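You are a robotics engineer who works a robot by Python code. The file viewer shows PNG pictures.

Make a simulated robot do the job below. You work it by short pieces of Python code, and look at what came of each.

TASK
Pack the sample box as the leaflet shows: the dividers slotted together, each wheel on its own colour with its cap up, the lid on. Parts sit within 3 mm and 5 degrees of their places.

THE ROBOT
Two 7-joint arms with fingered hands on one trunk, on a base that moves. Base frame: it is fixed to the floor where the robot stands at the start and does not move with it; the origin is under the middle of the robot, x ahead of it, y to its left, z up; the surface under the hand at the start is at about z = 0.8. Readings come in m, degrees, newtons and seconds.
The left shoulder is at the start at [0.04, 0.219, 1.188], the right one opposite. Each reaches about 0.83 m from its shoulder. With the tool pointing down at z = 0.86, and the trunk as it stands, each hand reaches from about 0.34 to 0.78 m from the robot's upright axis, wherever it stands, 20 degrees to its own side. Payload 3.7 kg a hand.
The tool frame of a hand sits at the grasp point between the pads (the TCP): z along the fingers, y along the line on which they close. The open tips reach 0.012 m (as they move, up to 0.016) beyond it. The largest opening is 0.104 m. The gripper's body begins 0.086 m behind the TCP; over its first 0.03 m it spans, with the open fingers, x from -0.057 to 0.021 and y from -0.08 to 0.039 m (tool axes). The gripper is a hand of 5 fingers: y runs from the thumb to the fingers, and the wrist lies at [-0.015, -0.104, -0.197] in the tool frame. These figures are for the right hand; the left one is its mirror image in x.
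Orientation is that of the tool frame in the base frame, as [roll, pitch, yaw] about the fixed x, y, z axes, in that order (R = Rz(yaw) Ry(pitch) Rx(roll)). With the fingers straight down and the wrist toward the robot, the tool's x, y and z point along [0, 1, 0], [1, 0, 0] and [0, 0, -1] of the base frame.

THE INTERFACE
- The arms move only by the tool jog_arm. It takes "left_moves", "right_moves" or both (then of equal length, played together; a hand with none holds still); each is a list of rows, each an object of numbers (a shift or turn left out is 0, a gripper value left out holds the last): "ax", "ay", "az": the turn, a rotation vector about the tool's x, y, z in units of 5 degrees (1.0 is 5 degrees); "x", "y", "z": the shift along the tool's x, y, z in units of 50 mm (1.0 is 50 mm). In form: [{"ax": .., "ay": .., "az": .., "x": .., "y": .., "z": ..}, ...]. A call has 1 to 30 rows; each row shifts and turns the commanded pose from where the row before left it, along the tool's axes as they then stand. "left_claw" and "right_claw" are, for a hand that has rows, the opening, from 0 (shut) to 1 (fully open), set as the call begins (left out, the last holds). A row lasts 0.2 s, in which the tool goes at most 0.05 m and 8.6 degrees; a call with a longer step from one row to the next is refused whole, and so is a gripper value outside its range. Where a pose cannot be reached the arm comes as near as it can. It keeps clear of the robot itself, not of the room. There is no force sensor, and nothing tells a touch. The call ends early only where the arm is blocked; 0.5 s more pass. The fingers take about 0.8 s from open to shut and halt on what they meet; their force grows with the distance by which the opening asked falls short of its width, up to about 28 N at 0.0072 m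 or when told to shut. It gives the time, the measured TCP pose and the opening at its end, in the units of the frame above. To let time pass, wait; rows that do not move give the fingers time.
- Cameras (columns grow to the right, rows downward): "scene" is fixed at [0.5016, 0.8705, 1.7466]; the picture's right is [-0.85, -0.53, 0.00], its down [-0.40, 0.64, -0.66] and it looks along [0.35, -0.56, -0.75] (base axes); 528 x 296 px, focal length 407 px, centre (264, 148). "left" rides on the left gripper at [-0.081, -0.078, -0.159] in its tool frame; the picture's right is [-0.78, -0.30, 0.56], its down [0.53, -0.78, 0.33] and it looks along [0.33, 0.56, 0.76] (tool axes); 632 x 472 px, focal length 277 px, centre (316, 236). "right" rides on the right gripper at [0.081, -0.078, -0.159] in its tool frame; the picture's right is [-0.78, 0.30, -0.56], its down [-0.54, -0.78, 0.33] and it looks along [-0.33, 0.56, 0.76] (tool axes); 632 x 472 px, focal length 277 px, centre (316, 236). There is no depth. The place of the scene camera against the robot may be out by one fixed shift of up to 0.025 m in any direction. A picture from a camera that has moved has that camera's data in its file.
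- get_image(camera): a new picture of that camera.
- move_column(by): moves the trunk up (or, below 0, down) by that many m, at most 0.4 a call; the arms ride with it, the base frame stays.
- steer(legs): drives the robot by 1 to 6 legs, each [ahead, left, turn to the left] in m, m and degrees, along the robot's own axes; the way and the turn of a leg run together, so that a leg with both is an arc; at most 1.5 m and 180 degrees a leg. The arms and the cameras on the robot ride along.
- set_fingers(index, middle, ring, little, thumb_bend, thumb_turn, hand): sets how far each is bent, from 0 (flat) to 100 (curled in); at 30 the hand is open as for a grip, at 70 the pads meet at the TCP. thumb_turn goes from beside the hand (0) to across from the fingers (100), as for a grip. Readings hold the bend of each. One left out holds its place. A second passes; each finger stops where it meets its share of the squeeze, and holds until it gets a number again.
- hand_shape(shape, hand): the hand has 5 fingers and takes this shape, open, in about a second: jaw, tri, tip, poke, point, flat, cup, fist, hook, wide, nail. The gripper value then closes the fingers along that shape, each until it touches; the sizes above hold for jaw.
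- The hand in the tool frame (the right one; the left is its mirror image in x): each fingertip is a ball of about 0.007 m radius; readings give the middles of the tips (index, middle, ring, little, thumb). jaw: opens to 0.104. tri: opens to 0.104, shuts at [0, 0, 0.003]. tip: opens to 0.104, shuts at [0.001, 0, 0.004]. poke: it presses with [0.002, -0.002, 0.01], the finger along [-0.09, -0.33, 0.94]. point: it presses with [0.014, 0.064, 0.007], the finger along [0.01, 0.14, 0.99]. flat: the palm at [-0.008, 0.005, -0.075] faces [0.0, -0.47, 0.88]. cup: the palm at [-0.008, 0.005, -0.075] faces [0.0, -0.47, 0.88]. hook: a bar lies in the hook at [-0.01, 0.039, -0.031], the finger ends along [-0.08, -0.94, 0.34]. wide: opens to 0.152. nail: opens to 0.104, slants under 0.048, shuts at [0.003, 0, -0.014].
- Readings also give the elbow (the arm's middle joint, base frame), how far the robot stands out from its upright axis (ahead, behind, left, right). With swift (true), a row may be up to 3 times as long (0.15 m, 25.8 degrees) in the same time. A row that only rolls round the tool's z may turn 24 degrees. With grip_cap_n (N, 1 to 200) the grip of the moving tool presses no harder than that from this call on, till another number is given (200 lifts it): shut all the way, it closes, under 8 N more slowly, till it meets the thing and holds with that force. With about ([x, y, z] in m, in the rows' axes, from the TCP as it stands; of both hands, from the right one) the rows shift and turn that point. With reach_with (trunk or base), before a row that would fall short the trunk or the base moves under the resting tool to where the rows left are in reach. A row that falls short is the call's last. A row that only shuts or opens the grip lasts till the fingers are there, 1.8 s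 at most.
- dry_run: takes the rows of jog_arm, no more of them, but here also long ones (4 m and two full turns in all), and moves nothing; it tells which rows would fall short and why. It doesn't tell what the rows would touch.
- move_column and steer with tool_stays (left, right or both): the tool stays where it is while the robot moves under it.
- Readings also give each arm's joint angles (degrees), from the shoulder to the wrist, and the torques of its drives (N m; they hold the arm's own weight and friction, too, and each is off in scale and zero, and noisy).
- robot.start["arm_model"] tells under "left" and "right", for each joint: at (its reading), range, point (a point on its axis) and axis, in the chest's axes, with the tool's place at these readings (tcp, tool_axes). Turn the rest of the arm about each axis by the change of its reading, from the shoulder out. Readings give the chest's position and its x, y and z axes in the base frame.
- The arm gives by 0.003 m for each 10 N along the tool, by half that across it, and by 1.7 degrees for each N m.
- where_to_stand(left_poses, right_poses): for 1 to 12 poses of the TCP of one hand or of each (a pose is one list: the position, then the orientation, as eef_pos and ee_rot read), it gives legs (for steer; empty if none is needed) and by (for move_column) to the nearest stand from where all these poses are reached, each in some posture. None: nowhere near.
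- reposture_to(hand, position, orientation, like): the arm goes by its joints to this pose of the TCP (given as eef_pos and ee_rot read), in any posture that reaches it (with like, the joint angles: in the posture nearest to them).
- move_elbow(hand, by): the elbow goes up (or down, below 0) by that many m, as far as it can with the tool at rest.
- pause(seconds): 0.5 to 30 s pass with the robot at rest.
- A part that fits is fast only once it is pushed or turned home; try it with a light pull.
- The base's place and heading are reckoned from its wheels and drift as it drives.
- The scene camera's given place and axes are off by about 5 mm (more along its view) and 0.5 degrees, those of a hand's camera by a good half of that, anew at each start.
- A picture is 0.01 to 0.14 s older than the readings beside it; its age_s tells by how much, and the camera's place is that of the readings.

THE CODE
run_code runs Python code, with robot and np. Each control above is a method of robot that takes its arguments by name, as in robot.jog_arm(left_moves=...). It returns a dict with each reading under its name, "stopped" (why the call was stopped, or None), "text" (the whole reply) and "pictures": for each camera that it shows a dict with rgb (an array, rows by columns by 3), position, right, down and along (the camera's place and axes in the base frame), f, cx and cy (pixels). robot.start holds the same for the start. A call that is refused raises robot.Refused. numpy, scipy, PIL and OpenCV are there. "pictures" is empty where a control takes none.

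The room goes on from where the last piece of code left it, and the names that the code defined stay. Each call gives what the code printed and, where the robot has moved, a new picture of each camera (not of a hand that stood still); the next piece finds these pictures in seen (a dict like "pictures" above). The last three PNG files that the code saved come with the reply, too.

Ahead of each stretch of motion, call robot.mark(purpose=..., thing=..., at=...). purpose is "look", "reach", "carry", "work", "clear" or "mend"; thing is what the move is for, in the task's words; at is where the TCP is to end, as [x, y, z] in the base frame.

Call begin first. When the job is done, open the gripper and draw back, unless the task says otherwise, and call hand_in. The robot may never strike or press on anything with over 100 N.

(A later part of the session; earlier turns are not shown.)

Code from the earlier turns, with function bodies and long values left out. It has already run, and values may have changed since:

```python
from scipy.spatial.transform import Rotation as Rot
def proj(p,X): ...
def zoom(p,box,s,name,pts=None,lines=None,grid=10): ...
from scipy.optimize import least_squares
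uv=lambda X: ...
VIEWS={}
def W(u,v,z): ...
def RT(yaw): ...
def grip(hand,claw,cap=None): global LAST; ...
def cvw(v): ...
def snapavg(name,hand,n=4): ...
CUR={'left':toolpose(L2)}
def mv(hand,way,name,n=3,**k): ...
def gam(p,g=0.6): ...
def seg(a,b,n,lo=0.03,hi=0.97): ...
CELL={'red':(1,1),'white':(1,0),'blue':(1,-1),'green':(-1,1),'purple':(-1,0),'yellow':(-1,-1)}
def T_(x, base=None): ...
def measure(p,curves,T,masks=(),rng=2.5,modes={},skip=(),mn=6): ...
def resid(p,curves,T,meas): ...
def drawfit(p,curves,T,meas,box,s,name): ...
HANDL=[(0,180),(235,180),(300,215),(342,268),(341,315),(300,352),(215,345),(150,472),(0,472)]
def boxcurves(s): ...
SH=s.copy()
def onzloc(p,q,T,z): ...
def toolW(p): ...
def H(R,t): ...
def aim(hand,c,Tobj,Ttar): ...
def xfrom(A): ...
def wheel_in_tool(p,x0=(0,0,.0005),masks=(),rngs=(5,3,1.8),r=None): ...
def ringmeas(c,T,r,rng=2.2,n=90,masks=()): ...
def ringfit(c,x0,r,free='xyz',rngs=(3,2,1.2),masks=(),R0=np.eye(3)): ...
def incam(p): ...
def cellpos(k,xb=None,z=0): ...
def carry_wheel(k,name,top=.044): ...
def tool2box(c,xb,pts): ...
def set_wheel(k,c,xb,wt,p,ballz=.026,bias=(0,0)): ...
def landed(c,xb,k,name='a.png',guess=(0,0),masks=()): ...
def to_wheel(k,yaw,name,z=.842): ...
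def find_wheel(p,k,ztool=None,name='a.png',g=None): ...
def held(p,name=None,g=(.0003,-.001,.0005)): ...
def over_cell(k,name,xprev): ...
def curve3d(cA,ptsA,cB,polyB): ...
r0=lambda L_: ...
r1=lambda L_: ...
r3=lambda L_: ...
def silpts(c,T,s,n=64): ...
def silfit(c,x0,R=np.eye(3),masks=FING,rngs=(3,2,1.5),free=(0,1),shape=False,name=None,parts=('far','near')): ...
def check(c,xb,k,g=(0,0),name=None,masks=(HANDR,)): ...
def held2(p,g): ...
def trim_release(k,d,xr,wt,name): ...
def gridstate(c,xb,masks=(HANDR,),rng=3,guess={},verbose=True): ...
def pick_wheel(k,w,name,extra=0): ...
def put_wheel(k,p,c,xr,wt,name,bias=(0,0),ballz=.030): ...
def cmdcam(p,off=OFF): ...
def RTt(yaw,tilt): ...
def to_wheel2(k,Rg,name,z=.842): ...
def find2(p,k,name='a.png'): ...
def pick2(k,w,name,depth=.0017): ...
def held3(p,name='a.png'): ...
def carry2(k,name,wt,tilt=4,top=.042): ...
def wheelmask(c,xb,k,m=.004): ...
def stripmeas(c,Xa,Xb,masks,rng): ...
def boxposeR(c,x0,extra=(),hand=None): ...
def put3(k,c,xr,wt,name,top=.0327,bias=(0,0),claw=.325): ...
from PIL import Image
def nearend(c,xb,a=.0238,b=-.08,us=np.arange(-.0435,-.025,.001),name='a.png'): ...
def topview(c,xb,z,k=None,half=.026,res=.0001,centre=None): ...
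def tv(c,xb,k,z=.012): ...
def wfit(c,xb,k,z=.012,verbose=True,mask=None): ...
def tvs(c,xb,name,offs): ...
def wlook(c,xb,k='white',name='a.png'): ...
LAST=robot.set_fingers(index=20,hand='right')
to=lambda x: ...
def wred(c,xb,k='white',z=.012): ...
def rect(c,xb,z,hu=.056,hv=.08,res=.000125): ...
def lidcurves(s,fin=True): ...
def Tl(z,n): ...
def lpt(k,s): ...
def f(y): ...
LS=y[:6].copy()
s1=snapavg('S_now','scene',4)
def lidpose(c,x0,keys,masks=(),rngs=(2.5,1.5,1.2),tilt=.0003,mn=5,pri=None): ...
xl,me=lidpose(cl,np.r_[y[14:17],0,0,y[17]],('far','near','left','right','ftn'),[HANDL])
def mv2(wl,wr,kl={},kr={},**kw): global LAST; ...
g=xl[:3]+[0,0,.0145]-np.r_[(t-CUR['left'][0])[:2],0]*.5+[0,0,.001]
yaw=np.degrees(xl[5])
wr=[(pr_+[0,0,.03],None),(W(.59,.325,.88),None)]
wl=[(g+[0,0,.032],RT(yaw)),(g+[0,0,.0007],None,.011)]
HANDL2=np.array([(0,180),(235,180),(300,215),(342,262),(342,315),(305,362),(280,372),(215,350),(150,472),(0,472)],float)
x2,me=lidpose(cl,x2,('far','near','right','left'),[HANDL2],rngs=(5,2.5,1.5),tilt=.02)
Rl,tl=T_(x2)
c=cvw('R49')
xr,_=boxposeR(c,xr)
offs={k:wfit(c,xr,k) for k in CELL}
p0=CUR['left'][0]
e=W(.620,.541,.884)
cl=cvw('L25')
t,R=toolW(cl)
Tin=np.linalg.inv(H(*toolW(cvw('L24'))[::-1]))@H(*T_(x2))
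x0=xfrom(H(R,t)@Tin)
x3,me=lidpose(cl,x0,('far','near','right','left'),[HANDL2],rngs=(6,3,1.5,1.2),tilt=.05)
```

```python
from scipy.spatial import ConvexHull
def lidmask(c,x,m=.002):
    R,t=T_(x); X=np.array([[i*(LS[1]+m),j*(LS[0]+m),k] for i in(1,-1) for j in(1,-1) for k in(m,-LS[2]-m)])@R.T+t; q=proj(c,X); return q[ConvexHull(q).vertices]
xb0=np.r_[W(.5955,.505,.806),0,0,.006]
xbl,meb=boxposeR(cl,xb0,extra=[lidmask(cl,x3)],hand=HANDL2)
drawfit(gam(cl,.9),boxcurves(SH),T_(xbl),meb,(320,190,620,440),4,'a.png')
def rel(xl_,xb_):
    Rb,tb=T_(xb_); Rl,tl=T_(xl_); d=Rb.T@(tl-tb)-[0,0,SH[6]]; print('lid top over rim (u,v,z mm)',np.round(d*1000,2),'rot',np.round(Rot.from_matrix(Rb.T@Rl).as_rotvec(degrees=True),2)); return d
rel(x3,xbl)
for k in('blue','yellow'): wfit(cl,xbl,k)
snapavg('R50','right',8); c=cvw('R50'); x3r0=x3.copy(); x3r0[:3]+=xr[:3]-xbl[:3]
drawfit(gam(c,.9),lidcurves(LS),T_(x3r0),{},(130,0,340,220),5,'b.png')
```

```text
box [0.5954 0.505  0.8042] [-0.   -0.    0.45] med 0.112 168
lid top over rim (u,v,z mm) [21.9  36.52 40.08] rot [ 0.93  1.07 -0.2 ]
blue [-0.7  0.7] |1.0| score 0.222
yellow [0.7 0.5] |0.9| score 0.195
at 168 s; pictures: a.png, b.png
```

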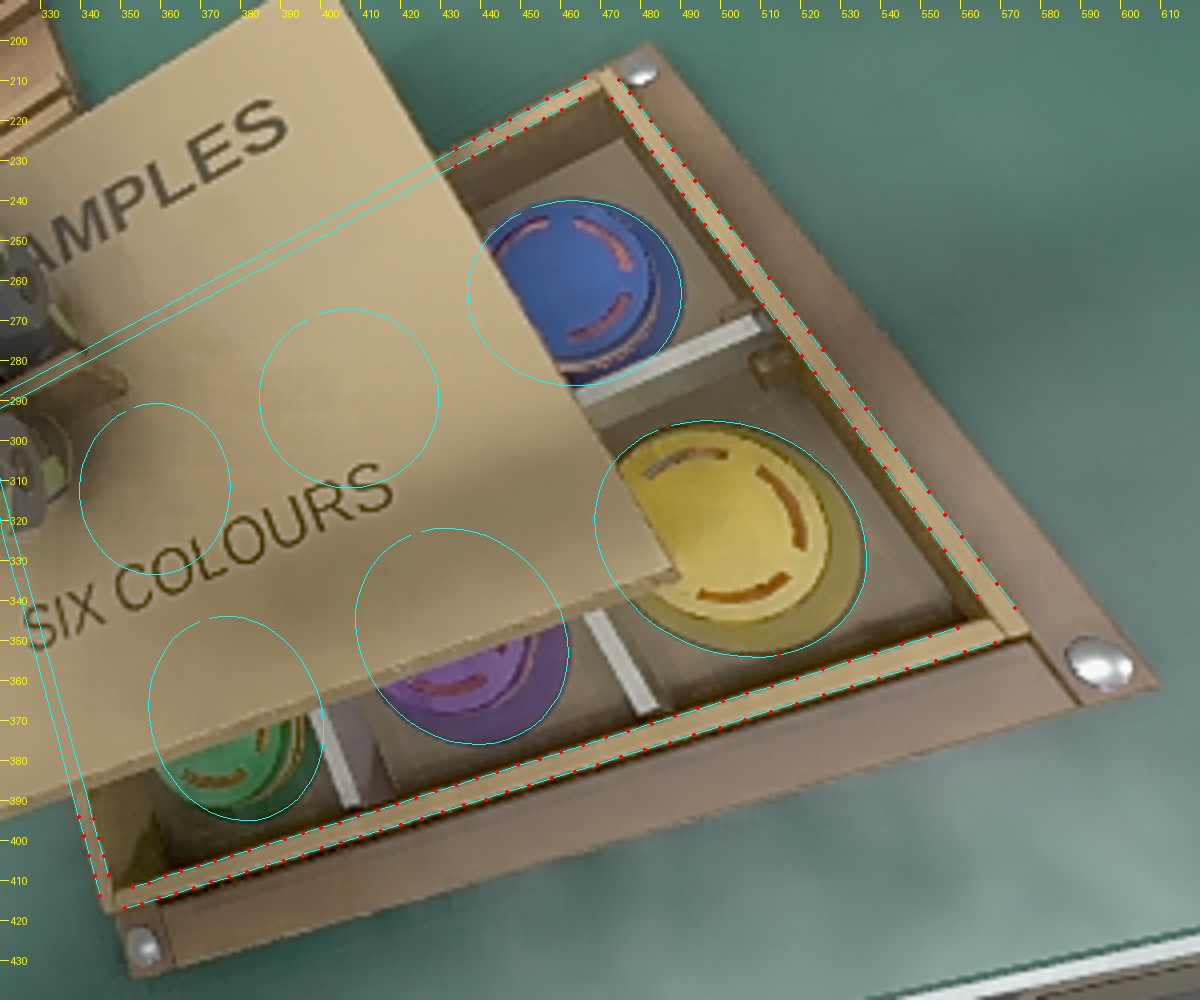

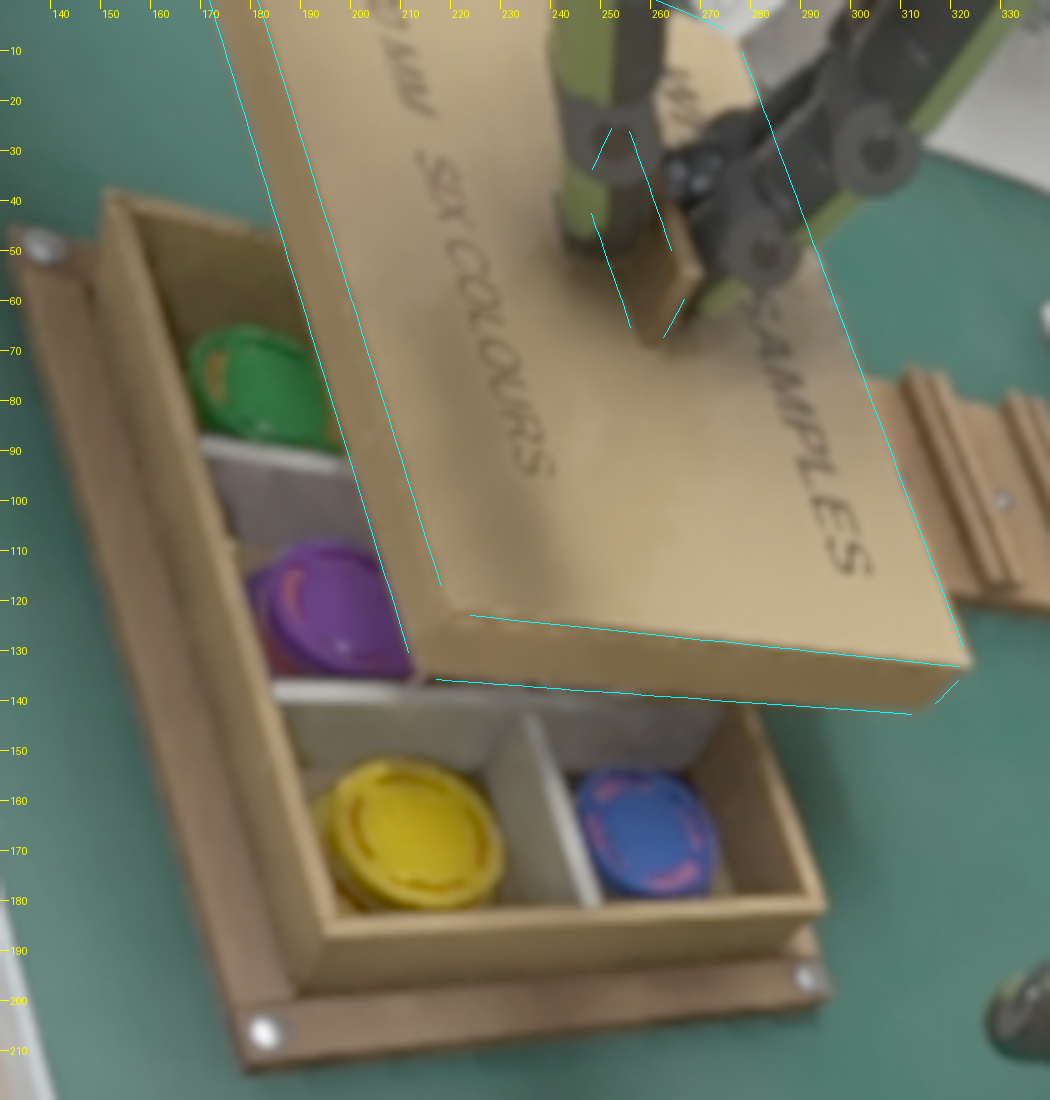

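```python
def Tcomp(xb,r):
    Rb,tb=T_(xb); return Rb@Rot.from_rotvec(r[3:]).as_matrix(),Rb@r[:3]+tb
def handmaskR(c):
    t,R=toolW(cvw(LASTL)); X=np.array([[x_,y_,z_] for x_ in(-.022,.03) for (y_,z_) in((-.02,.012),(.02,.012),(-.05,-.06),(.07,-.05),(-.05,-.09),(.07,-.09))])@R.T+t; q=proj(c,X); return q[ConvexHull(q).vertices]
def joint(cl,xbl,c,xbr,r0,useL=True,rngs=(2.5,1.5,1.2),mn=4):
    A=lidcurves(LS); CL={k:A[k] for k in('far','near','left','right')}; CR={k:A[k] for k in('far','near','right','bnear','bright','vfr')}; r=np.array(r0,float); hm=handmaskR(c)
    for rng in rngs:
        ml=measure(cl,CL,Tcomp(xbl,r),[HANDL2],rng,mn=mn); mr=measure(c,CR,Tcomp(xbr,r),[hm],rng,mn=mn)
        o=least_squares(lambda y:np.r_[resid(cl,CL,Tcomp(xbl,y),ml)*(1 if useL else 0),resid(c,CR,Tcomp(xbr,y),mr)],r,loss='cauchy',f_scale=.4,x_scale=.001); r=o.x
    print('joint: lid top over rim',np.round((r[:3]-[0,0,SH[6]])*1000,2),'rot',np.round(np.degrees(r[3:]),2),'med',np.median(np.abs(o.fun)).round(3),{k:len(v[0]) for k,v in mr.items()}); return r,mr
LASTL='L25'; Rb,tb=T_(xbl); Rl,tl=T_(x3); r0=np.r_[Rb.T@(tl-tb),Rot.from_matrix(Rb.T@Rl).as_rotvec()]
xbr=xr.copy(); xbr2,_=boxposeR(c,xr,extra=[lidmask(c,x3r0)])
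rj,mr=joint(cl,xbl,c,xbr2,r0); rj1,_=joint(cl,xbl,c,xbr,r0); _=joint(cl,xbl,c,xbr2,r0,useL=False)
# frame edges in the box frame
def framecurves(s):
    Bn,Ar,Al,hf=s; return dict(n=seg([-Bn,Al,hf],[-Bn,-Ar,hf],40),r=seg([.05,-Ar,hf],[-Bn,-Ar,hf],30),l=seg([-.045,Al,hf],[-Bn,Al,hf],6,.1,.9))
Tb=T_(xbl)
for hf in(.003,.005,.007): print(hf,[np.round(onzloc(cl,np.array(q),Tb,hf)*1000,1) for q in((609.5,361.5),(352.5,434.3),(482,200.3))],[np.round(onzloc(c,np.array(q),T_(xbr2),hf)*1000,1) for q in((177.6,211.2),(131.6,45.5),(296.4,198))])
```

```text
box [0.596  0.5027 0.8038] [-0.   -0.    0.43] med 0.292 178
joint: lid top over rim [21.82 36.49 40.51] rot [ 0.61  1.46 -0.25] med 0.119 {'far': 20, 'near': 28, 'right': 30, 'bnear': 34, 'bright': 29, 'vfr': 4}
joint: lid top over rim [21.8  36.51 40.47] rot [ 0.54  1.41 -0.25] med 0.108 {'far': 20, 'near': 28, 'right': 30, 'bnear': 34, 'bright': 29, 'vfr': 4}
joint: lid top over rim [21.21 36.27 41.74] rot [ 1.34  1.66 -0.01] med 0.039 {'far': 20, 'near': 28, 'right': 30, 'bnear': 33, 'bright': 30, 'vfr': 4}
0.003 [array([-60.4, -84.9,   3. ]), array([-60.9,  85.2,   3. ]), array([ 61.3, -84.7,   3. ])] [array([-61.8, -83.7,   3. ]), array([-61.4,  84.6,   3. ]), array([ 61.7, -82.9,   3. ])]
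0.005 [array([-60.3, -84.6,   5. ]), array([-60.8,  84.1,   5. ]), array([ 60.4, -84.4,   5. ])] [array([-62.4, -84.5,   5. ]), array([-61.9,  82.3,   5. ]), array([ 60.1, -83.7,   5. ])]
0.007 [array([-60.2, -84.3,   7. ]), array([-60.7,  82.9,   7. ]), array([ 59.4, -84.1,   7. ])] [array([-62.9, -85.3,   7. ]), array([-62.4,  80.1,   7. ]), array([ 58.5, -84.5,   7. ])]
at 168 s; pictures: none, as the robot has not moved
```

```python
s=np.array([.0607,.085,.0855,.002])
for rng in(2.5,1.5):
    mf=measure(cl,framecurves(s),T_(xbl),[lidmask(cl,x3)],rng,mn=4); s[:3]=least_squares(lambda q:resid(cl,framecurves(np.r_[q,s[3]]),T_(xbl),mf),s[:3],loss='cauchy',f_scale=.3,x_scale=.001).x
FS=s; print(FS*1000,{k:len(v[0]) for k,v in mf.items()},np.round(resid(cl,framecurves(FS),T_(xbl),mf)[::5],2))
r=rj.copy(); r[3:5]=np.radians([.72,1.28]); Rb,tb=T_(xbl)
pe,Re=aim('left',cl,H(*Tcomp(xbl,r)),H(Rb,tb+[0,0,SH[6]+LS[2]+.0035]))
p=mv('left',[(pe+[0,0,.012],Re),(pe,None,.005)],'L26',n=6,vmax=.014,blend=.008)
cl=cvw('L26'); LASTL='L26'; snapavg('R51','right',8); c=cvw('R51')
def boxbyframe(c,x0,xlid):
    x=x0.copy()
    for rng in(4,2,1.3):
        mf=measure(c,framecurves(FS),T_(x),[lidmask(c,xlid,.001),HANDL2],rng,mn=4)
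        g=lambda y:np.r_[y[:3],0,0,y[3]]; o=least_squares(lambda y:np.r_[resid(c,framecurves(FS),T_(g(y)),mf),(y[:3]-x0[:3])/.003],np.r_[x[:3],x[5]],loss='cauchy',f_scale=.3,x_scale=.001); x=g(o.x)
    print('box by frame',uv(x[:3]),np.degrees(x[5]).round(2),np.median(np.abs(o.fun)).round(3),{k:len(v[0]) for k,v in mf.items()}); return x,mf
Tin=np.linalg.inv(H(*toolW(cvw('L25'))[::-1]))@H(*T_(x3)); x4,me=lidpose(cl,xfrom(H(*toolW(cl)[::-1])@Tin),('far','near','right','left'),[HANDL2],rngs=(3,1.5,1.2),tilt=.05)
xb4,mf=boxbyframe(cl,xbl,x4); rel(x4,xb4)
drawfit(gam(cl,.9),framecurves(FS),T_(xb4),mf,(230,160,550,440),4,'a.png')
Rb,tb=T_(xb4); Rl,tl=T_(x4); r0=np.r_[Rb.T@(tl-tb),Rot.from_matrix(Rb.T@Rl).as_rotvec()]
rj,mr=joint(cl,xb4,c,xbr,r0); _=joint(cl,xb4,c,xbr,r0,useL=False)
drawfit(gam(c,.9),lidcurves(LS,False),Tcomp(xbr,rj),mr,(130,10,330,220),5,'b.png')
```

```text
[61.31899241 85.31853574 85.4681513   2.        ] {'n': 32, 'r': 30, 'l': 4} [ 0.87  0.38  0.3  -0.12 -0.14 -1.23 -0.57  0.27  0.22  0.08 -0.28 -0.49
  0.17  0.09]
move [-21.9 -36.6 -20.1] turn [-0.7094 -1.2846  0.2546]
left t 169.7 uvz [0.5981 0.5067 0.862 ] yaw 3.42 zaxis [ 0.0218 -0.0144 -0.9997] gap 0.0001 stopped None chest [0.2729, 0.3115, 1.188]
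  tips [[-0.009, 0.0052, 0.0033], [0.0104, 0.0055, 0.0041], [0.0252, -0.0039, -0.0652], [0.0366, -0.0054, -0.071], [0.0007, -0.0072, 0.0034]] bend [70.0, 70.0, 100.0, 100.0, 70.0, 100.0]
  q [60.1, 39.0, -81.7, 117.8, 26.8, -83.5, 81.6] tau [14.38, 1.48, 4.69, 1.99, -1.04, 0.12, -0.05]
  cmd [0.5981 0.5044 0.8639] cam-cmd [-1.3  2.4 -0.6] read-cmd [ 0.   2.2 -1.9] rot cam-cmd [-0.13 -0.08 -0.28]
lid [0.5956 0.5061 0.8498] [-0.67  0.17  0.62] med 0.086 {'far': 19, 'near': 40, 'left': 9, 'right': 30}
box by frame [0.5958 0.5058 0.8057] 0.51 0.223 {'n': 36, 'r': 30, 'l': 3}
lid top over rim (u,v,z mm) [-0.13  0.3  18.77] rot [-0.66  0.17  0.12]
joint: lid top over rim [-0.57  0.35 19.52] rot [-1.7   0.66 -0.06] med 0.219 {'far': 21, 'near': 33, 'right': 30, 'bnear': 40, 'bright': 6, 'vfr': 1}
joint: lid top over rim [-0.86  0.96 20.04] rot [-0.83  0.43  0.24] med 0.037 {'far': 20, 'near': 34, 'right': 30, 'bnear': 40, 'bright': 6, 'vfr': 4}
at 170 s; pictures: scene, left, a.png, b.png
```

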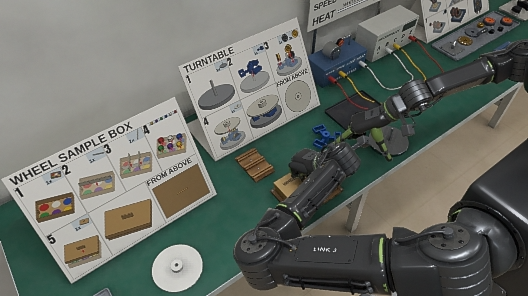

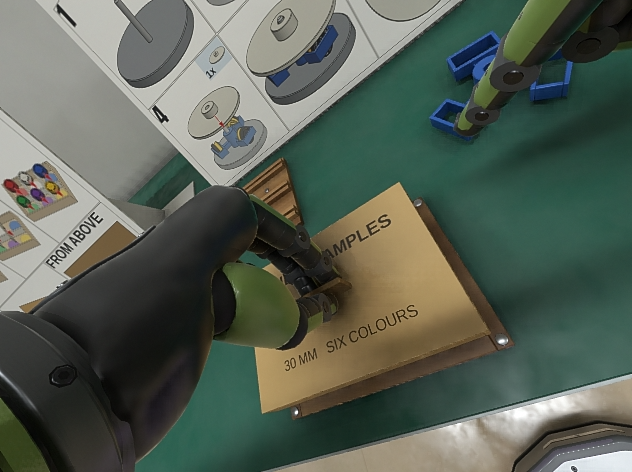

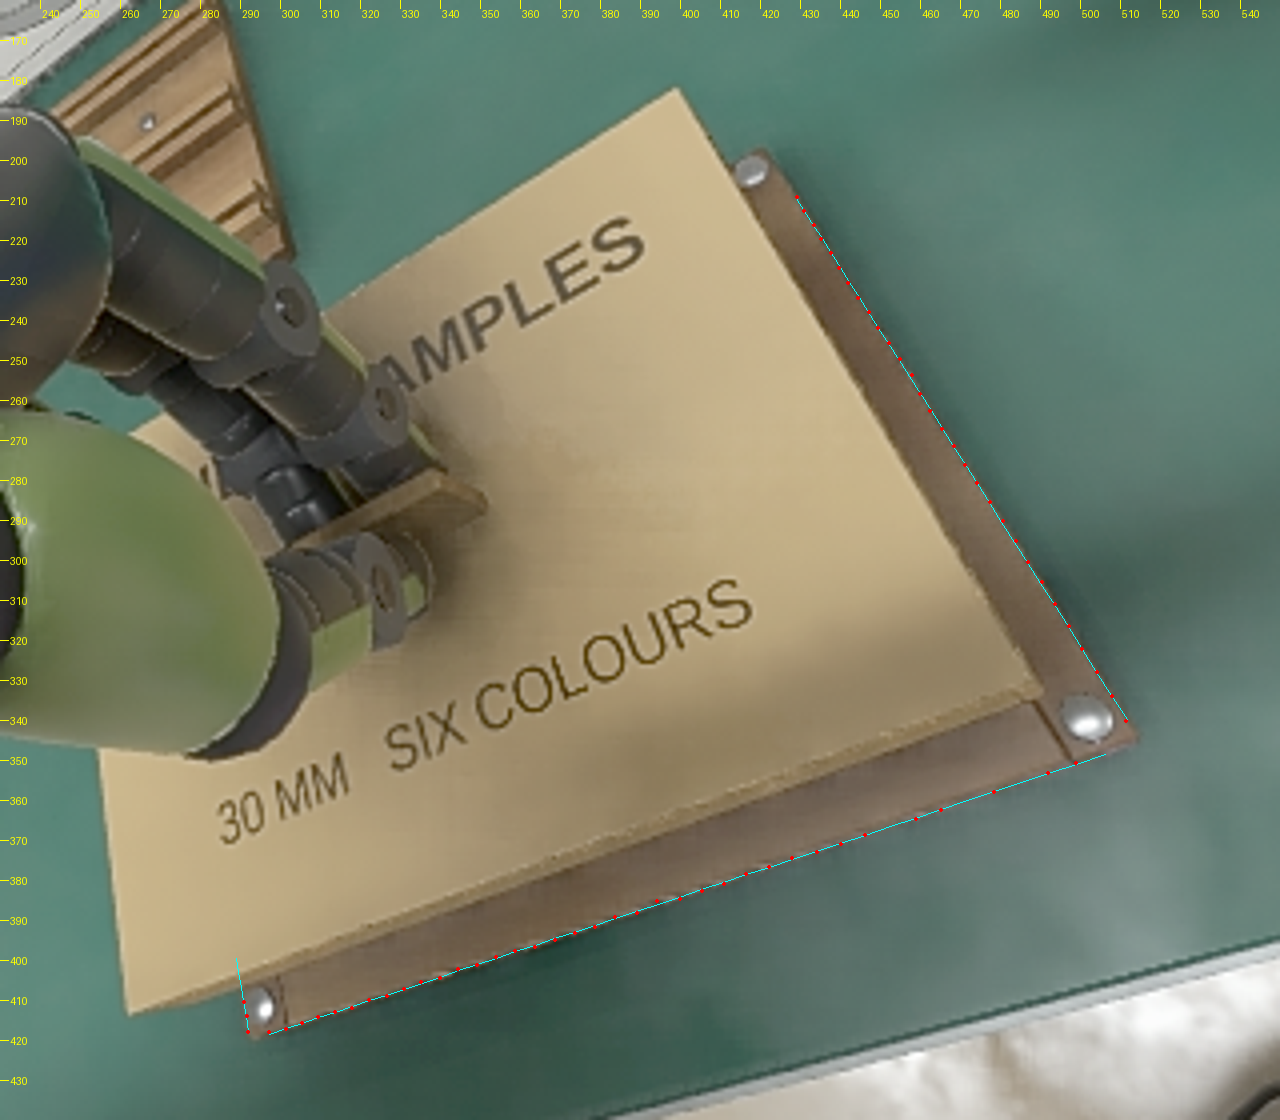

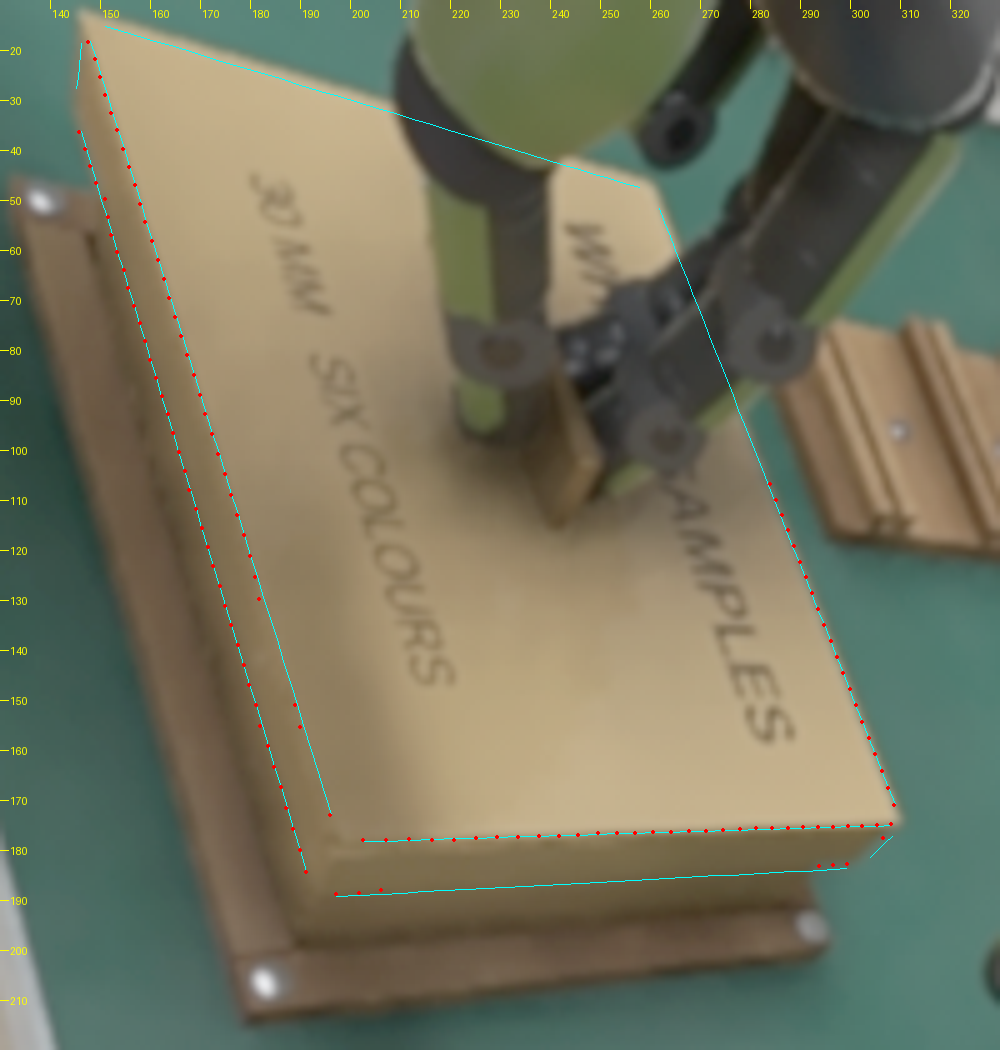

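```python
def rfit(c,xb,r0,keys=('far','near','right','left','bnear','bright','vfr','vnl')):
    A=lidcurves(LS); CR={k:A[k] for k in keys}; r=np.array(r0,float); hm=handmaskR(c)
    for rng in(3,2,1.2):
        mr=measure(c,CR,Tcomp(xb,r),[hm],rng,mn=3); o=least_squares(lambda y:resid(c,CR,Tcomp(xb,y),mr),r,loss='cauchy',f_scale=.4,x_scale=.001); r=o.x
    print('right cam: lid top over rim',np.round((r[:3]-[0,0,SH[6]])*1000,2),'rot',np.round(np.degrees(r[3:]),2),'med',np.median(np.abs(o.fun)).round(3),{k:len(v[0]) for k,v in mr.items()}); return r,mr
rr_,mr=rfit(c,xbr,r0)
r=np.r_[-.0003,.0005,SH[6]+.0195,np.radians([-.6,.2,.12])]; Rb,tb=T_(xb4)
pe,Re=aim('left',cl,H(*Tcomp(xb4,r)),H(Rb,tb+[0,0,SH[6]+.0115]))
p=mv('left',[(pe+[0,0,.0075],Re,.002),(pe,None,.002)],'L27',n=6,vmax=.002,blend=.001)
cl=cvw('L27'); LASTL='L27'; snapavg('R52','right',8); c=cvw('R52')
x5,me=lidpose(cl,xfrom(H(*toolW(cl)[::-1])@Tin),('far','near','right','left'),[HANDL2],rngs=(3,1.5,1.2),tilt=.05)
xb5,mf=boxbyframe(cl,xb4,x5); rel(x5,xb5)
Rb,tb=T_(xb5); Rl,tl=T_(x5); r0=np.r_[Rb.T@(tl-tb),Rot.from_matrix(Rb.T@Rl).as_rotvec()]
rr_,mr=rfit(c,xbr,r0); zoom(gam(c,.8),(125,10,325,220),5,'b.png')
```

```text
right cam: lid top over rim [-0.73  1.12 19.77] rot [-0.87  0.3   0.19] med 0.099 {'far': 20, 'near': 37, 'right': 30, 'left': 11, 'bnear': 40, 'bright': 18, 'vfr': 4, 'vnl': 4}
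move [ 0.3 -0.6 -8. ] turn [ 0.6025 -0.1914 -0.1213]
left t 171.3 uvz [0.5978 0.505  0.8548] yaw 3.41 zaxis [ 0.0265 -0.0054 -0.9996] gap 0.0001 stopped None chest [0.2729, 0.3115, 1.188]
  tips [[-0.009, 0.0052, 0.0033], [0.0104, 0.0055, 0.0041], [0.0252, -0.0039, -0.0652], [0.0366, -0.0054, -0.071], [0.0007, -0.0072, 0.0034]] bend [70.0, 70.0, 100.0, 100.0, 70.0, 100.0]
  q [59.3, 38.4, -82.2, 117.1, 25.4, -83.3, 81.8] tau [14.61, 1.31, 4.6, 2.02, -1.05, 0.12, 0.0]
  cmd [0.5983 0.5038 0.8559] cam-cmd [-0.1  1.  -0.5] read-cmd [-0.6  1.2 -1.1] rot cam-cmd [-0.25 -0.09 -0.19]
lid [0.5971 0.5042 0.8418] [-0.11 -0.01  0.64] med 0.089 {'far': 19, 'near': 39, 'left': 9, 'right': 30}
box by frame [0.5972 0.5052 0.8053] 0.58 0.175 {'n': 38, 'r': 30, 'l': 3}
lid top over rim (u,v,z mm) [-0.03 -1.01 11.17] rot [-0.11 -0.    0.06]
right cam: lid top over rim [-0.87 -0.35 12.76] rot [-0.37  0.1   0.24] med 0.106 {'far': 20, 'near': 31, 'right': 30, 'left': 11, 'bnear': 40, 'bright': 28, 'vfr': 3, 'vnl': 4}
at 171 s; pictures: scene, left, b.png
```

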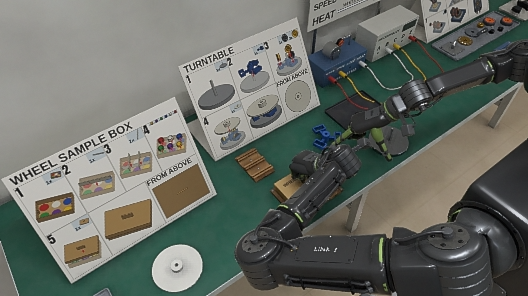

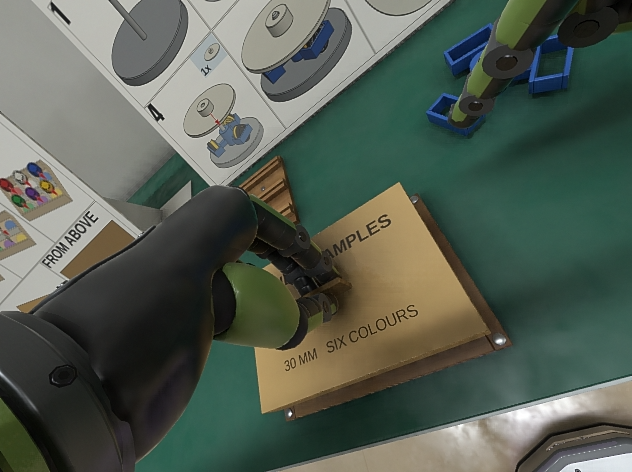

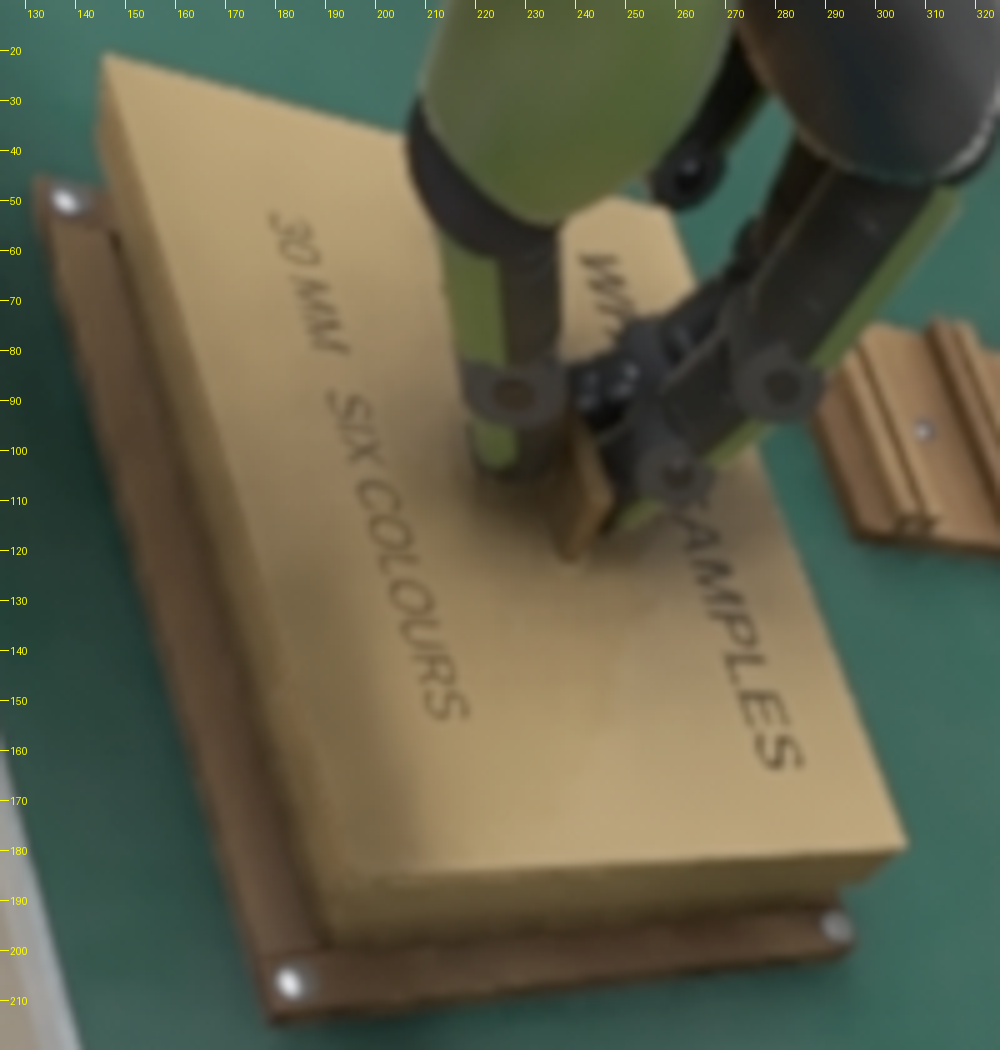

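```python
p0=CUR['left'][0]; Rb,tb=T_(xb5); d=Rb@[.0003,.0006,0]
robot.mark(purpose='work',thing='lid',at=(p0+d-[0,0,.0125]).tolist())
p=mv('left',[(p0+d-[0,0,.003],None,.003),(p0+d-[0,0,.0125],None,.002)],'L28',n=6,vmax=.003,blend=.001)
def lidstate(nl,nr):
    global cl,c,LASTL
    cl=cvw(nl); LASTL=nl; snapavg(nr,'right',8); c=cvw(nr)
    x,me=lidpose(cl,xfrom(H(*toolW(cl)[::-1])@Tin),('far','near','right','left'),[HANDL2],rngs=(5,3,1.5,1.2),tilt=.05)
    xb,mf=boxbyframe(cl,xb5,x); rel(x,xb)
    t,R=toolW(cl); Rl,tl=T_(x); print('tcp in lid',np.round(Rl.T@(t-tl)*1000,2))
    Rb,tb=T_(xb); r0=np.r_[Rb.T@(tl-tb),Rot.from_matrix(Rb.T@Rl).as_rotvec()]
    rr_,mr=rfit(c,xbr,r0); zoom(gam(c,.8),(125,10,325,220),5,'b.png'); return x,xb,rr_
t,R=toolW(cvw('L27')); Rl,tl=T_(x5); print('before: tcp in lid',np.round(Rl.T@(t-tl)*1000,2))
x6,xb6,r6=lidstate('L28','R53')
```

```text
left t 173.1 uvz [0.5982 0.5048 0.8453] yaw 3.21 zaxis [ 0.0333 -0.0016 -0.9994] gap 0.0001 stopped None chest [0.2715, 0.3121, 1.1877]
  tips [[-0.009, 0.0052, 0.0033], [0.0104, 0.0055, 0.0041], [0.0252, -0.0039, -0.0652], [0.0366, -0.0054, -0.071], [0.0007, -0.0072, 0.0034]] bend [70.0, 70.0, 100.0, 100.0, 69.0, 100.0]
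  q [59.2, 38.1, -84.0, 115.9, 24.1, -81.9, 82.7] tau [12.81, 1.31, 3.02, 0.96, -0.31, -0.3, -0.12]
  cmd [0.5986 0.5044 0.8434] cam-cmd [-0.1  1.3  3.4] read-cmd [-0.4  0.3  1.9] rot cam-cmd [ 0.08 -0.38 -0.3 ]
before: tcp in lid [ 1.11  0.51 13.59]
lid [0.5973 0.5049 0.8335] [ 0.29 -0.2  -0.04] med 0.071 {'far': 19, 'near': 40, 'left': 9, 'right': 30}
box by frame [0.5965 0.5057 0.807 ] 0.46 0.146 {'n': 37, 'r': 30, 'l': 3}
lid top over rim (u,v,z mm) [ 0.83 -0.76  1.21] rot [ 0.29 -0.2  -0.5 ]
tcp in lid [ 1.2   0.86 13.29]
right cam: lid top over rim [0.14 0.32 2.39] rot [ 0.41 -0.56 -0.28] med 0.129 {'far': 20, 'near': 40, 'right': 30, 'left': 11, 'bnear': 39, 'bright': 29, 'vfr': 3, 'vnl': 1}
at 173 s; pictures: scene, left, b.png
```

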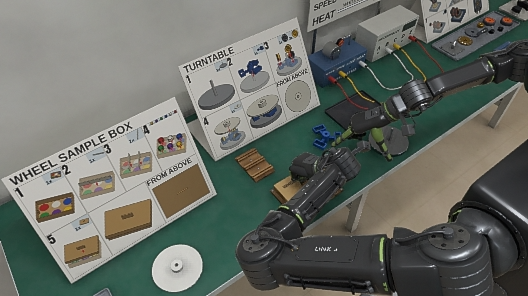

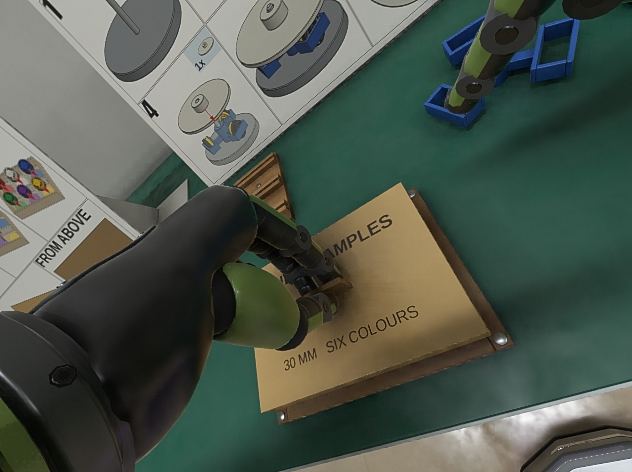

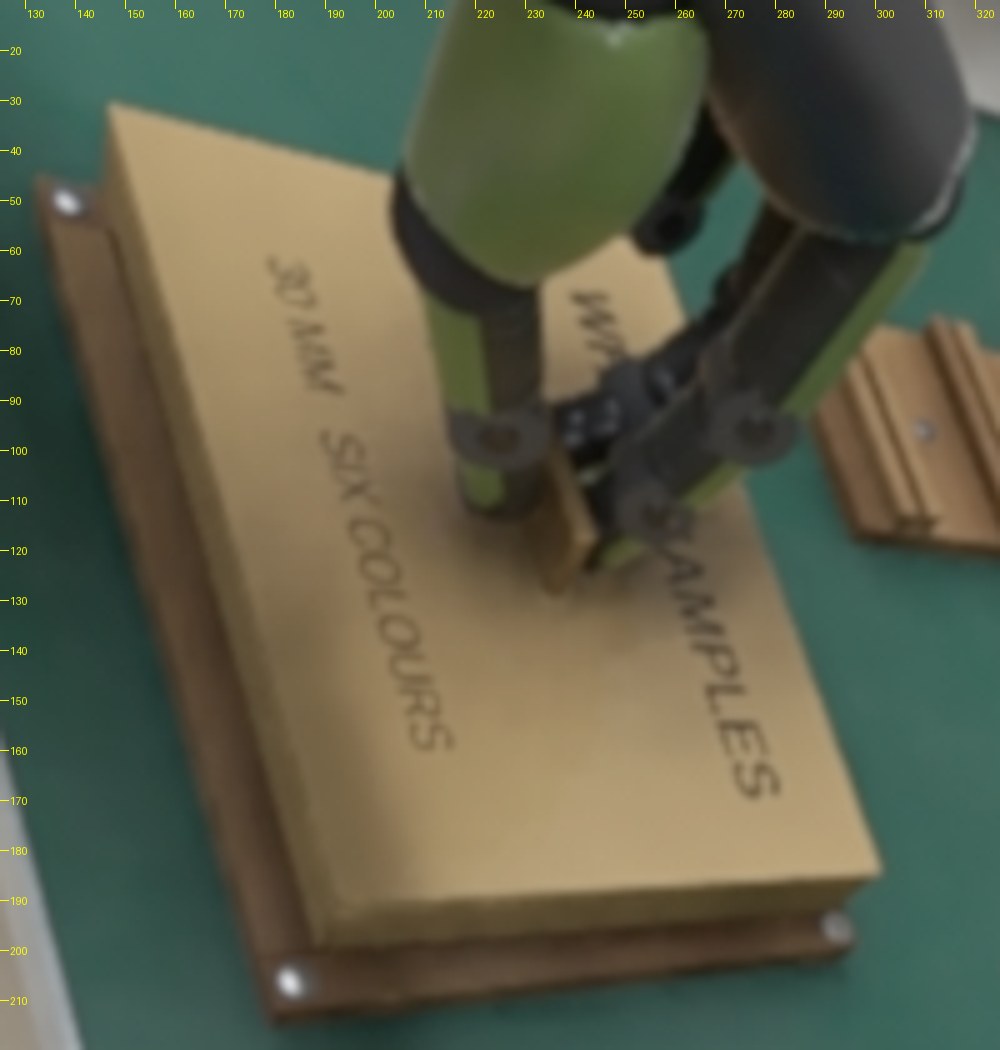

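```python
p0=CUR['left'][0]
p=mv('left',[(p0-[0,0,.003],None)],'L29',n=6,vmax=.0015)
x7,xb7,r7=lidstate('L29','R54')
print(np.abs(VIEWS['R54']['rgb'][150:215,170:310].astype(int)-VIEWS['R53']['rgb'][150:215,170:310]).mean())
```

```text
left t 174.1 uvz [0.5996 0.5023 0.8454] yaw 3.11 zaxis [ 0.0335 -0.0052 -0.9994] gap 0.0001 stopped None chest [0.271, 0.3122, 1.1878]
  tips [[-0.0071, 0.0048, 0.0038], [0.0104, 0.0055, 0.0041], [0.0252, -0.0039, -0.0652], [0.0366, -0.0054, -0.071], [0.001, -0.0078, 0.0032]] bend [70.0, 70.0, 100.0, 100.0, 69.0, 100.0]
  q [59.1, 38.0, -83.9, 115.7, 23.9, -81.8, 82.7] tau [10.89, 0.94, 1.72, -0.21, 0.08, -0.27, -0.1]
  cmd [0.5986 0.5044 0.8404] cam-cmd [1.  0.8 5.1] read-cmd [ 1.  -2.1  5. ] rot cam-cmd [-0.08 -0.52 -0.34]
lid [0.5987 0.5055 0.8324] [ 0.24 -0.16  0.19] med 0.072 {'far': 19, 'near': 39, 'left': 9, 'right': 30}
box by frame [0.5976 0.5062 0.8059] 0.56 0.184 {'n': 39, 'r': 30, 'l': 3}
lid top over rim (u,v,z mm) [ 1.14 -0.69  1.22] rot [ 0.24 -0.16 -0.37]
tcp in lid [ 0.99 -0.2  13.12]
right cam: lid top over rim [0.52 0.54 2.19] rot [ 0.45 -0.63 -0.12] med 0.153 {'far': 20, 'near': 40, 'right': 30, 'left': 11, 'bnear': 37, 'bright': 27, 'vfr': 3, 'vnl': 2}
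1.5845787545787546
at 174 s; pictures: scene, b.png
```

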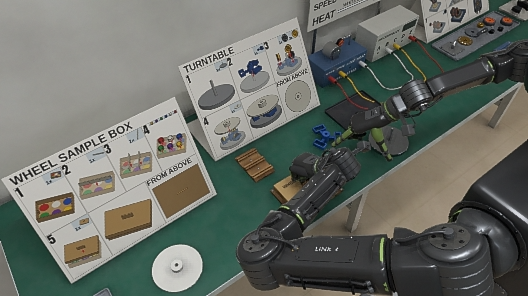

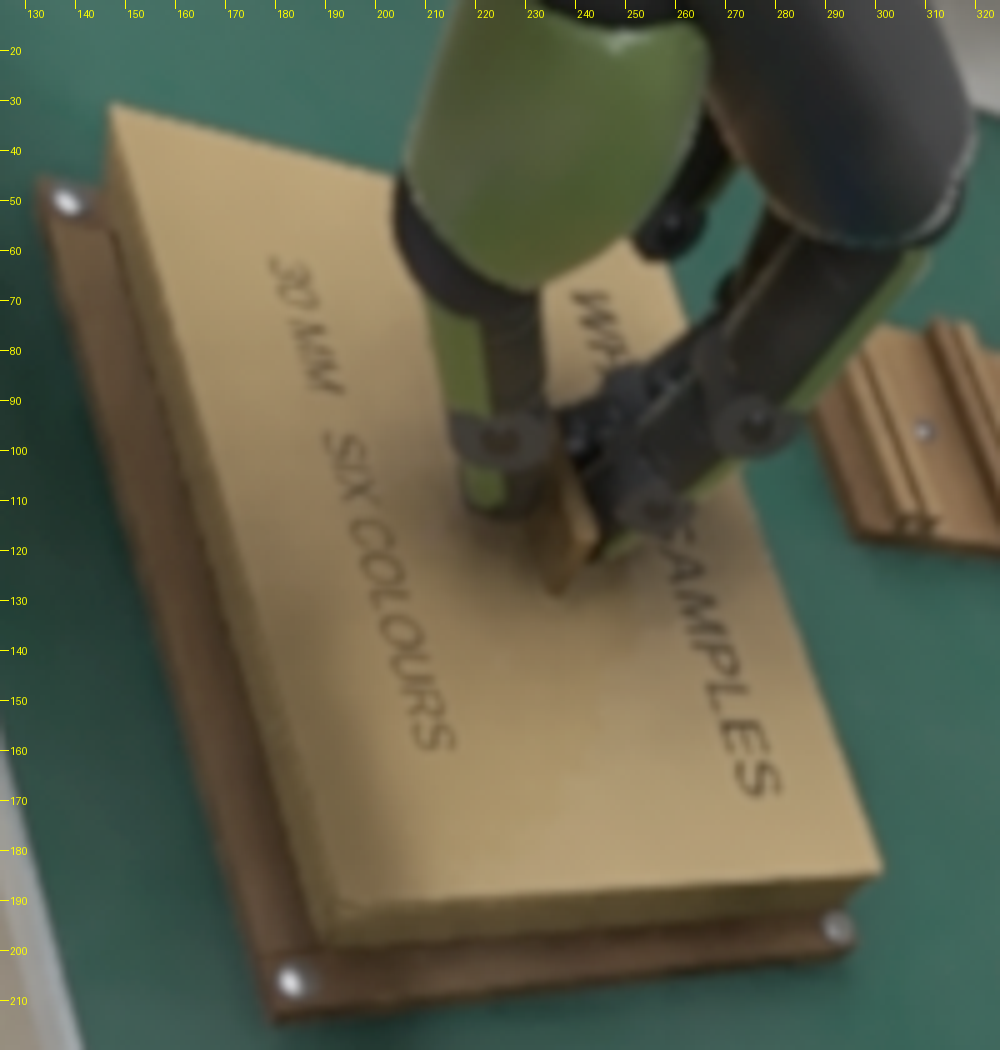

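```python
zoom(gam(cvw('L23'),.9),(0,130,240,340),5,'a.png')
Image.fromarray(s1['rgb']).crop((0,100,215,290)).resize((1075,950),Image.BICUBIC).save('b.png')
```

```text
at 174 s; pictures: a.png, b.png
```

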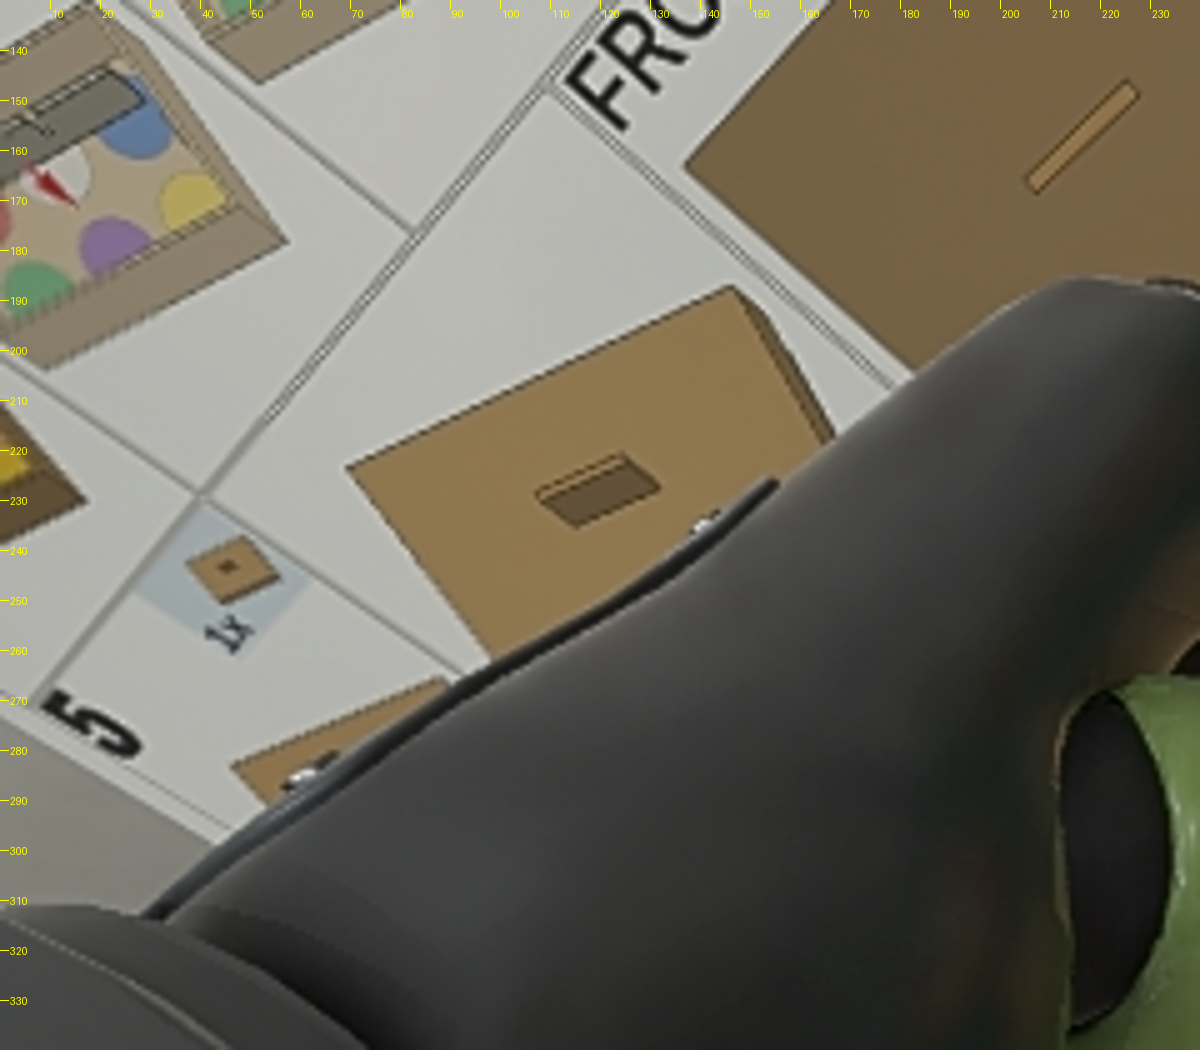

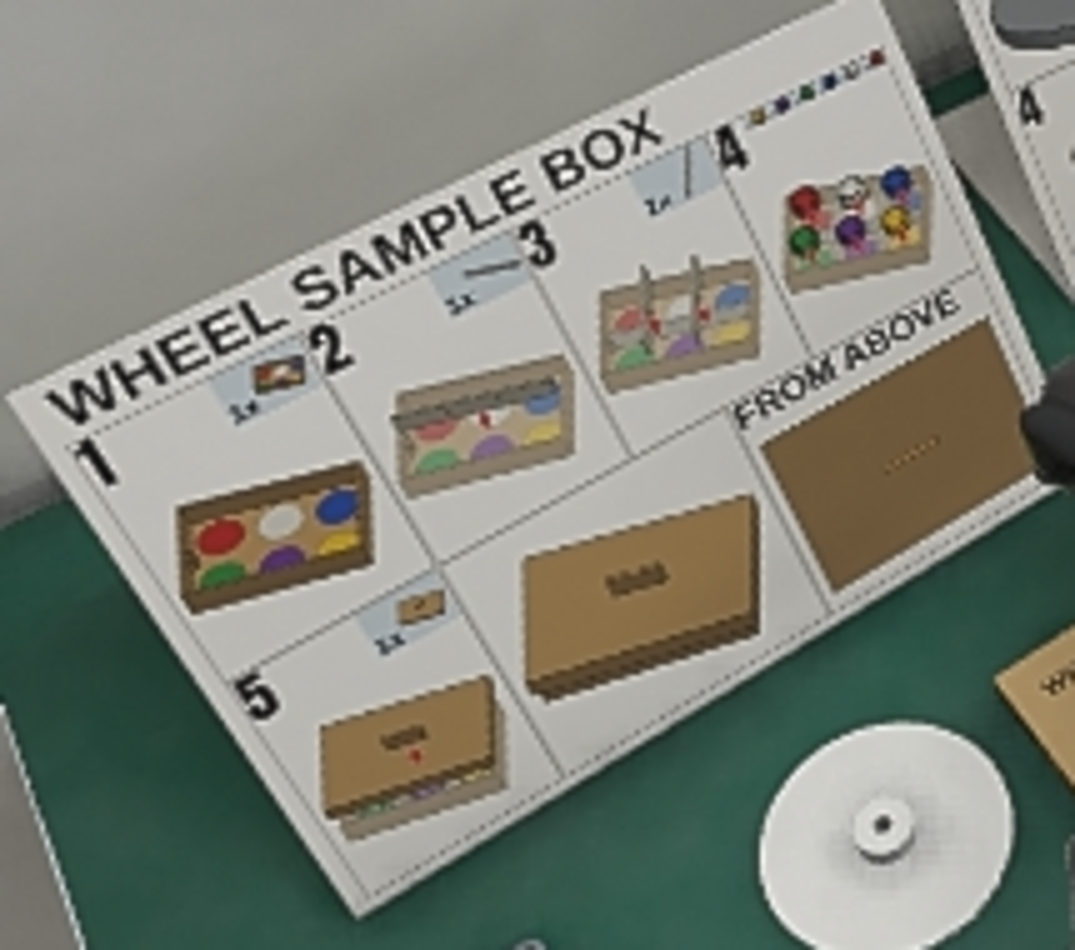

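```python
p0=CUR['left'][0]; e=W(.585,.60,.93)
robot.mark(purpose='clear',thing='lid',at=e.tolist())
mv('left',[(p0+[0,0,.0048],None)],None,vmax=.003)
grip('left',.3)
p1=CUR['left'][0]
p=mv('left',[(p1+[0,0,.045],None,.015),(e,RT(3.4))],'L30',n=6,vmax=.03,blend=.02,claw=.8)
snapavg('R55','right',8); c=cvw('R55'); LASTL='L30'; rr_,mr=rfit(c,xbr,r7)
drawfit(gam(c,.9),lidcurves(LS),Tcomp(xbr,rr_),mr,(125,10,325,220),5,'b.png')
```

```text
left t 175.3 uvz [0.5985 0.5045 0.8451] yaw 3.31 zaxis [ 0.0316 -0.0017 -0.9995] gap 0.0001 stopped None chest [0.2721, 0.3131, 1.1871]
  tips [[-0.0109, 0.0033, 0.0044], [0.0104, 0.0055, 0.0041], [0.0252, -0.0039, -0.0652], [0.0366, -0.0054, -0.071], [0.0001, -0.0086, 0.0029]] bend [70.0, 70.0, 100.0, 100.0, 69.0, 100.0]
  q [59.2, 38.1, -83.8, 115.9, 24.1, -82.1, 82.6] tau [13.51, 1.51, 3.86, 1.69, -0.48, -0.06, -0.09]
left t 176.8 uvz [0.5984 0.5054 0.8452] yaw 3.3 zaxis [ 2.450e-02 -3.000e-04 -9.997e-01] gap 0.0364 stopped None chest [0.2719, 0.3131, 1.1871]
  tips [[-0.0091, 0.0232, 0.0038], [0.0075, 0.0221, 0.0044], [0.0257, -0.0072, -0.0561], [0.0373, -0.0085, -0.0628], [0.0008, -0.0305, 0.0029]] bend [58.0, 58.0, 96.0, 97.0, 54.0, 100.0]
  q [59.3, 38.2, -83.7, 115.9, 24.7, -82.1, 82.4] tau [14.44, 1.85, 3.89, 1.58, -0.95, -0.25, -0.09]
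left t 179.1 uvz [0.5858 0.6005 0.9286] yaw 3.2 zaxis [ 1.0e-04 -1.7e-03 -1.0e+00] gap 0.0844 stopped None chest [0.2729, 0.3133, 1.185]
  tips [[-0.0091, 0.0481, 0.004], [0.0079, 0.0472, 0.0042], [0.0257, -0.0072, -0.0561], [0.0376, -0.0079, -0.0623], [0.0002, -0.05, 0.0026]] bend [38.0, 38.0, 95.0, 97.0, 38.0, 98.0]
  q [66.2, 57.4, -75.4, 126.9, 41.4, -80.4, 72.1] tau [13.7, 1.79, 4.88, 1.17, -0.9, 0.03, 0.03]
  cmd [0.585 0.6   0.93 ] cam-cmd [-0.5 -0.5 -0.6] read-cmd [ 0.8  0.5 -1.4] rot cam-cmd [-0.   -0.07 -0.12]
right cam: lid top over rim [-0.13  0.11  3.02] rot [ 0.18 -0.29 -0.31] med 0.166 {'far': 40, 'near': 40, 'right': 30, 'left': 30, 'bnear': 39, 'bright': 28, 'vfr': 3, 'vnl': 3}
at 179 s; pictures: scene, left, b.png
```

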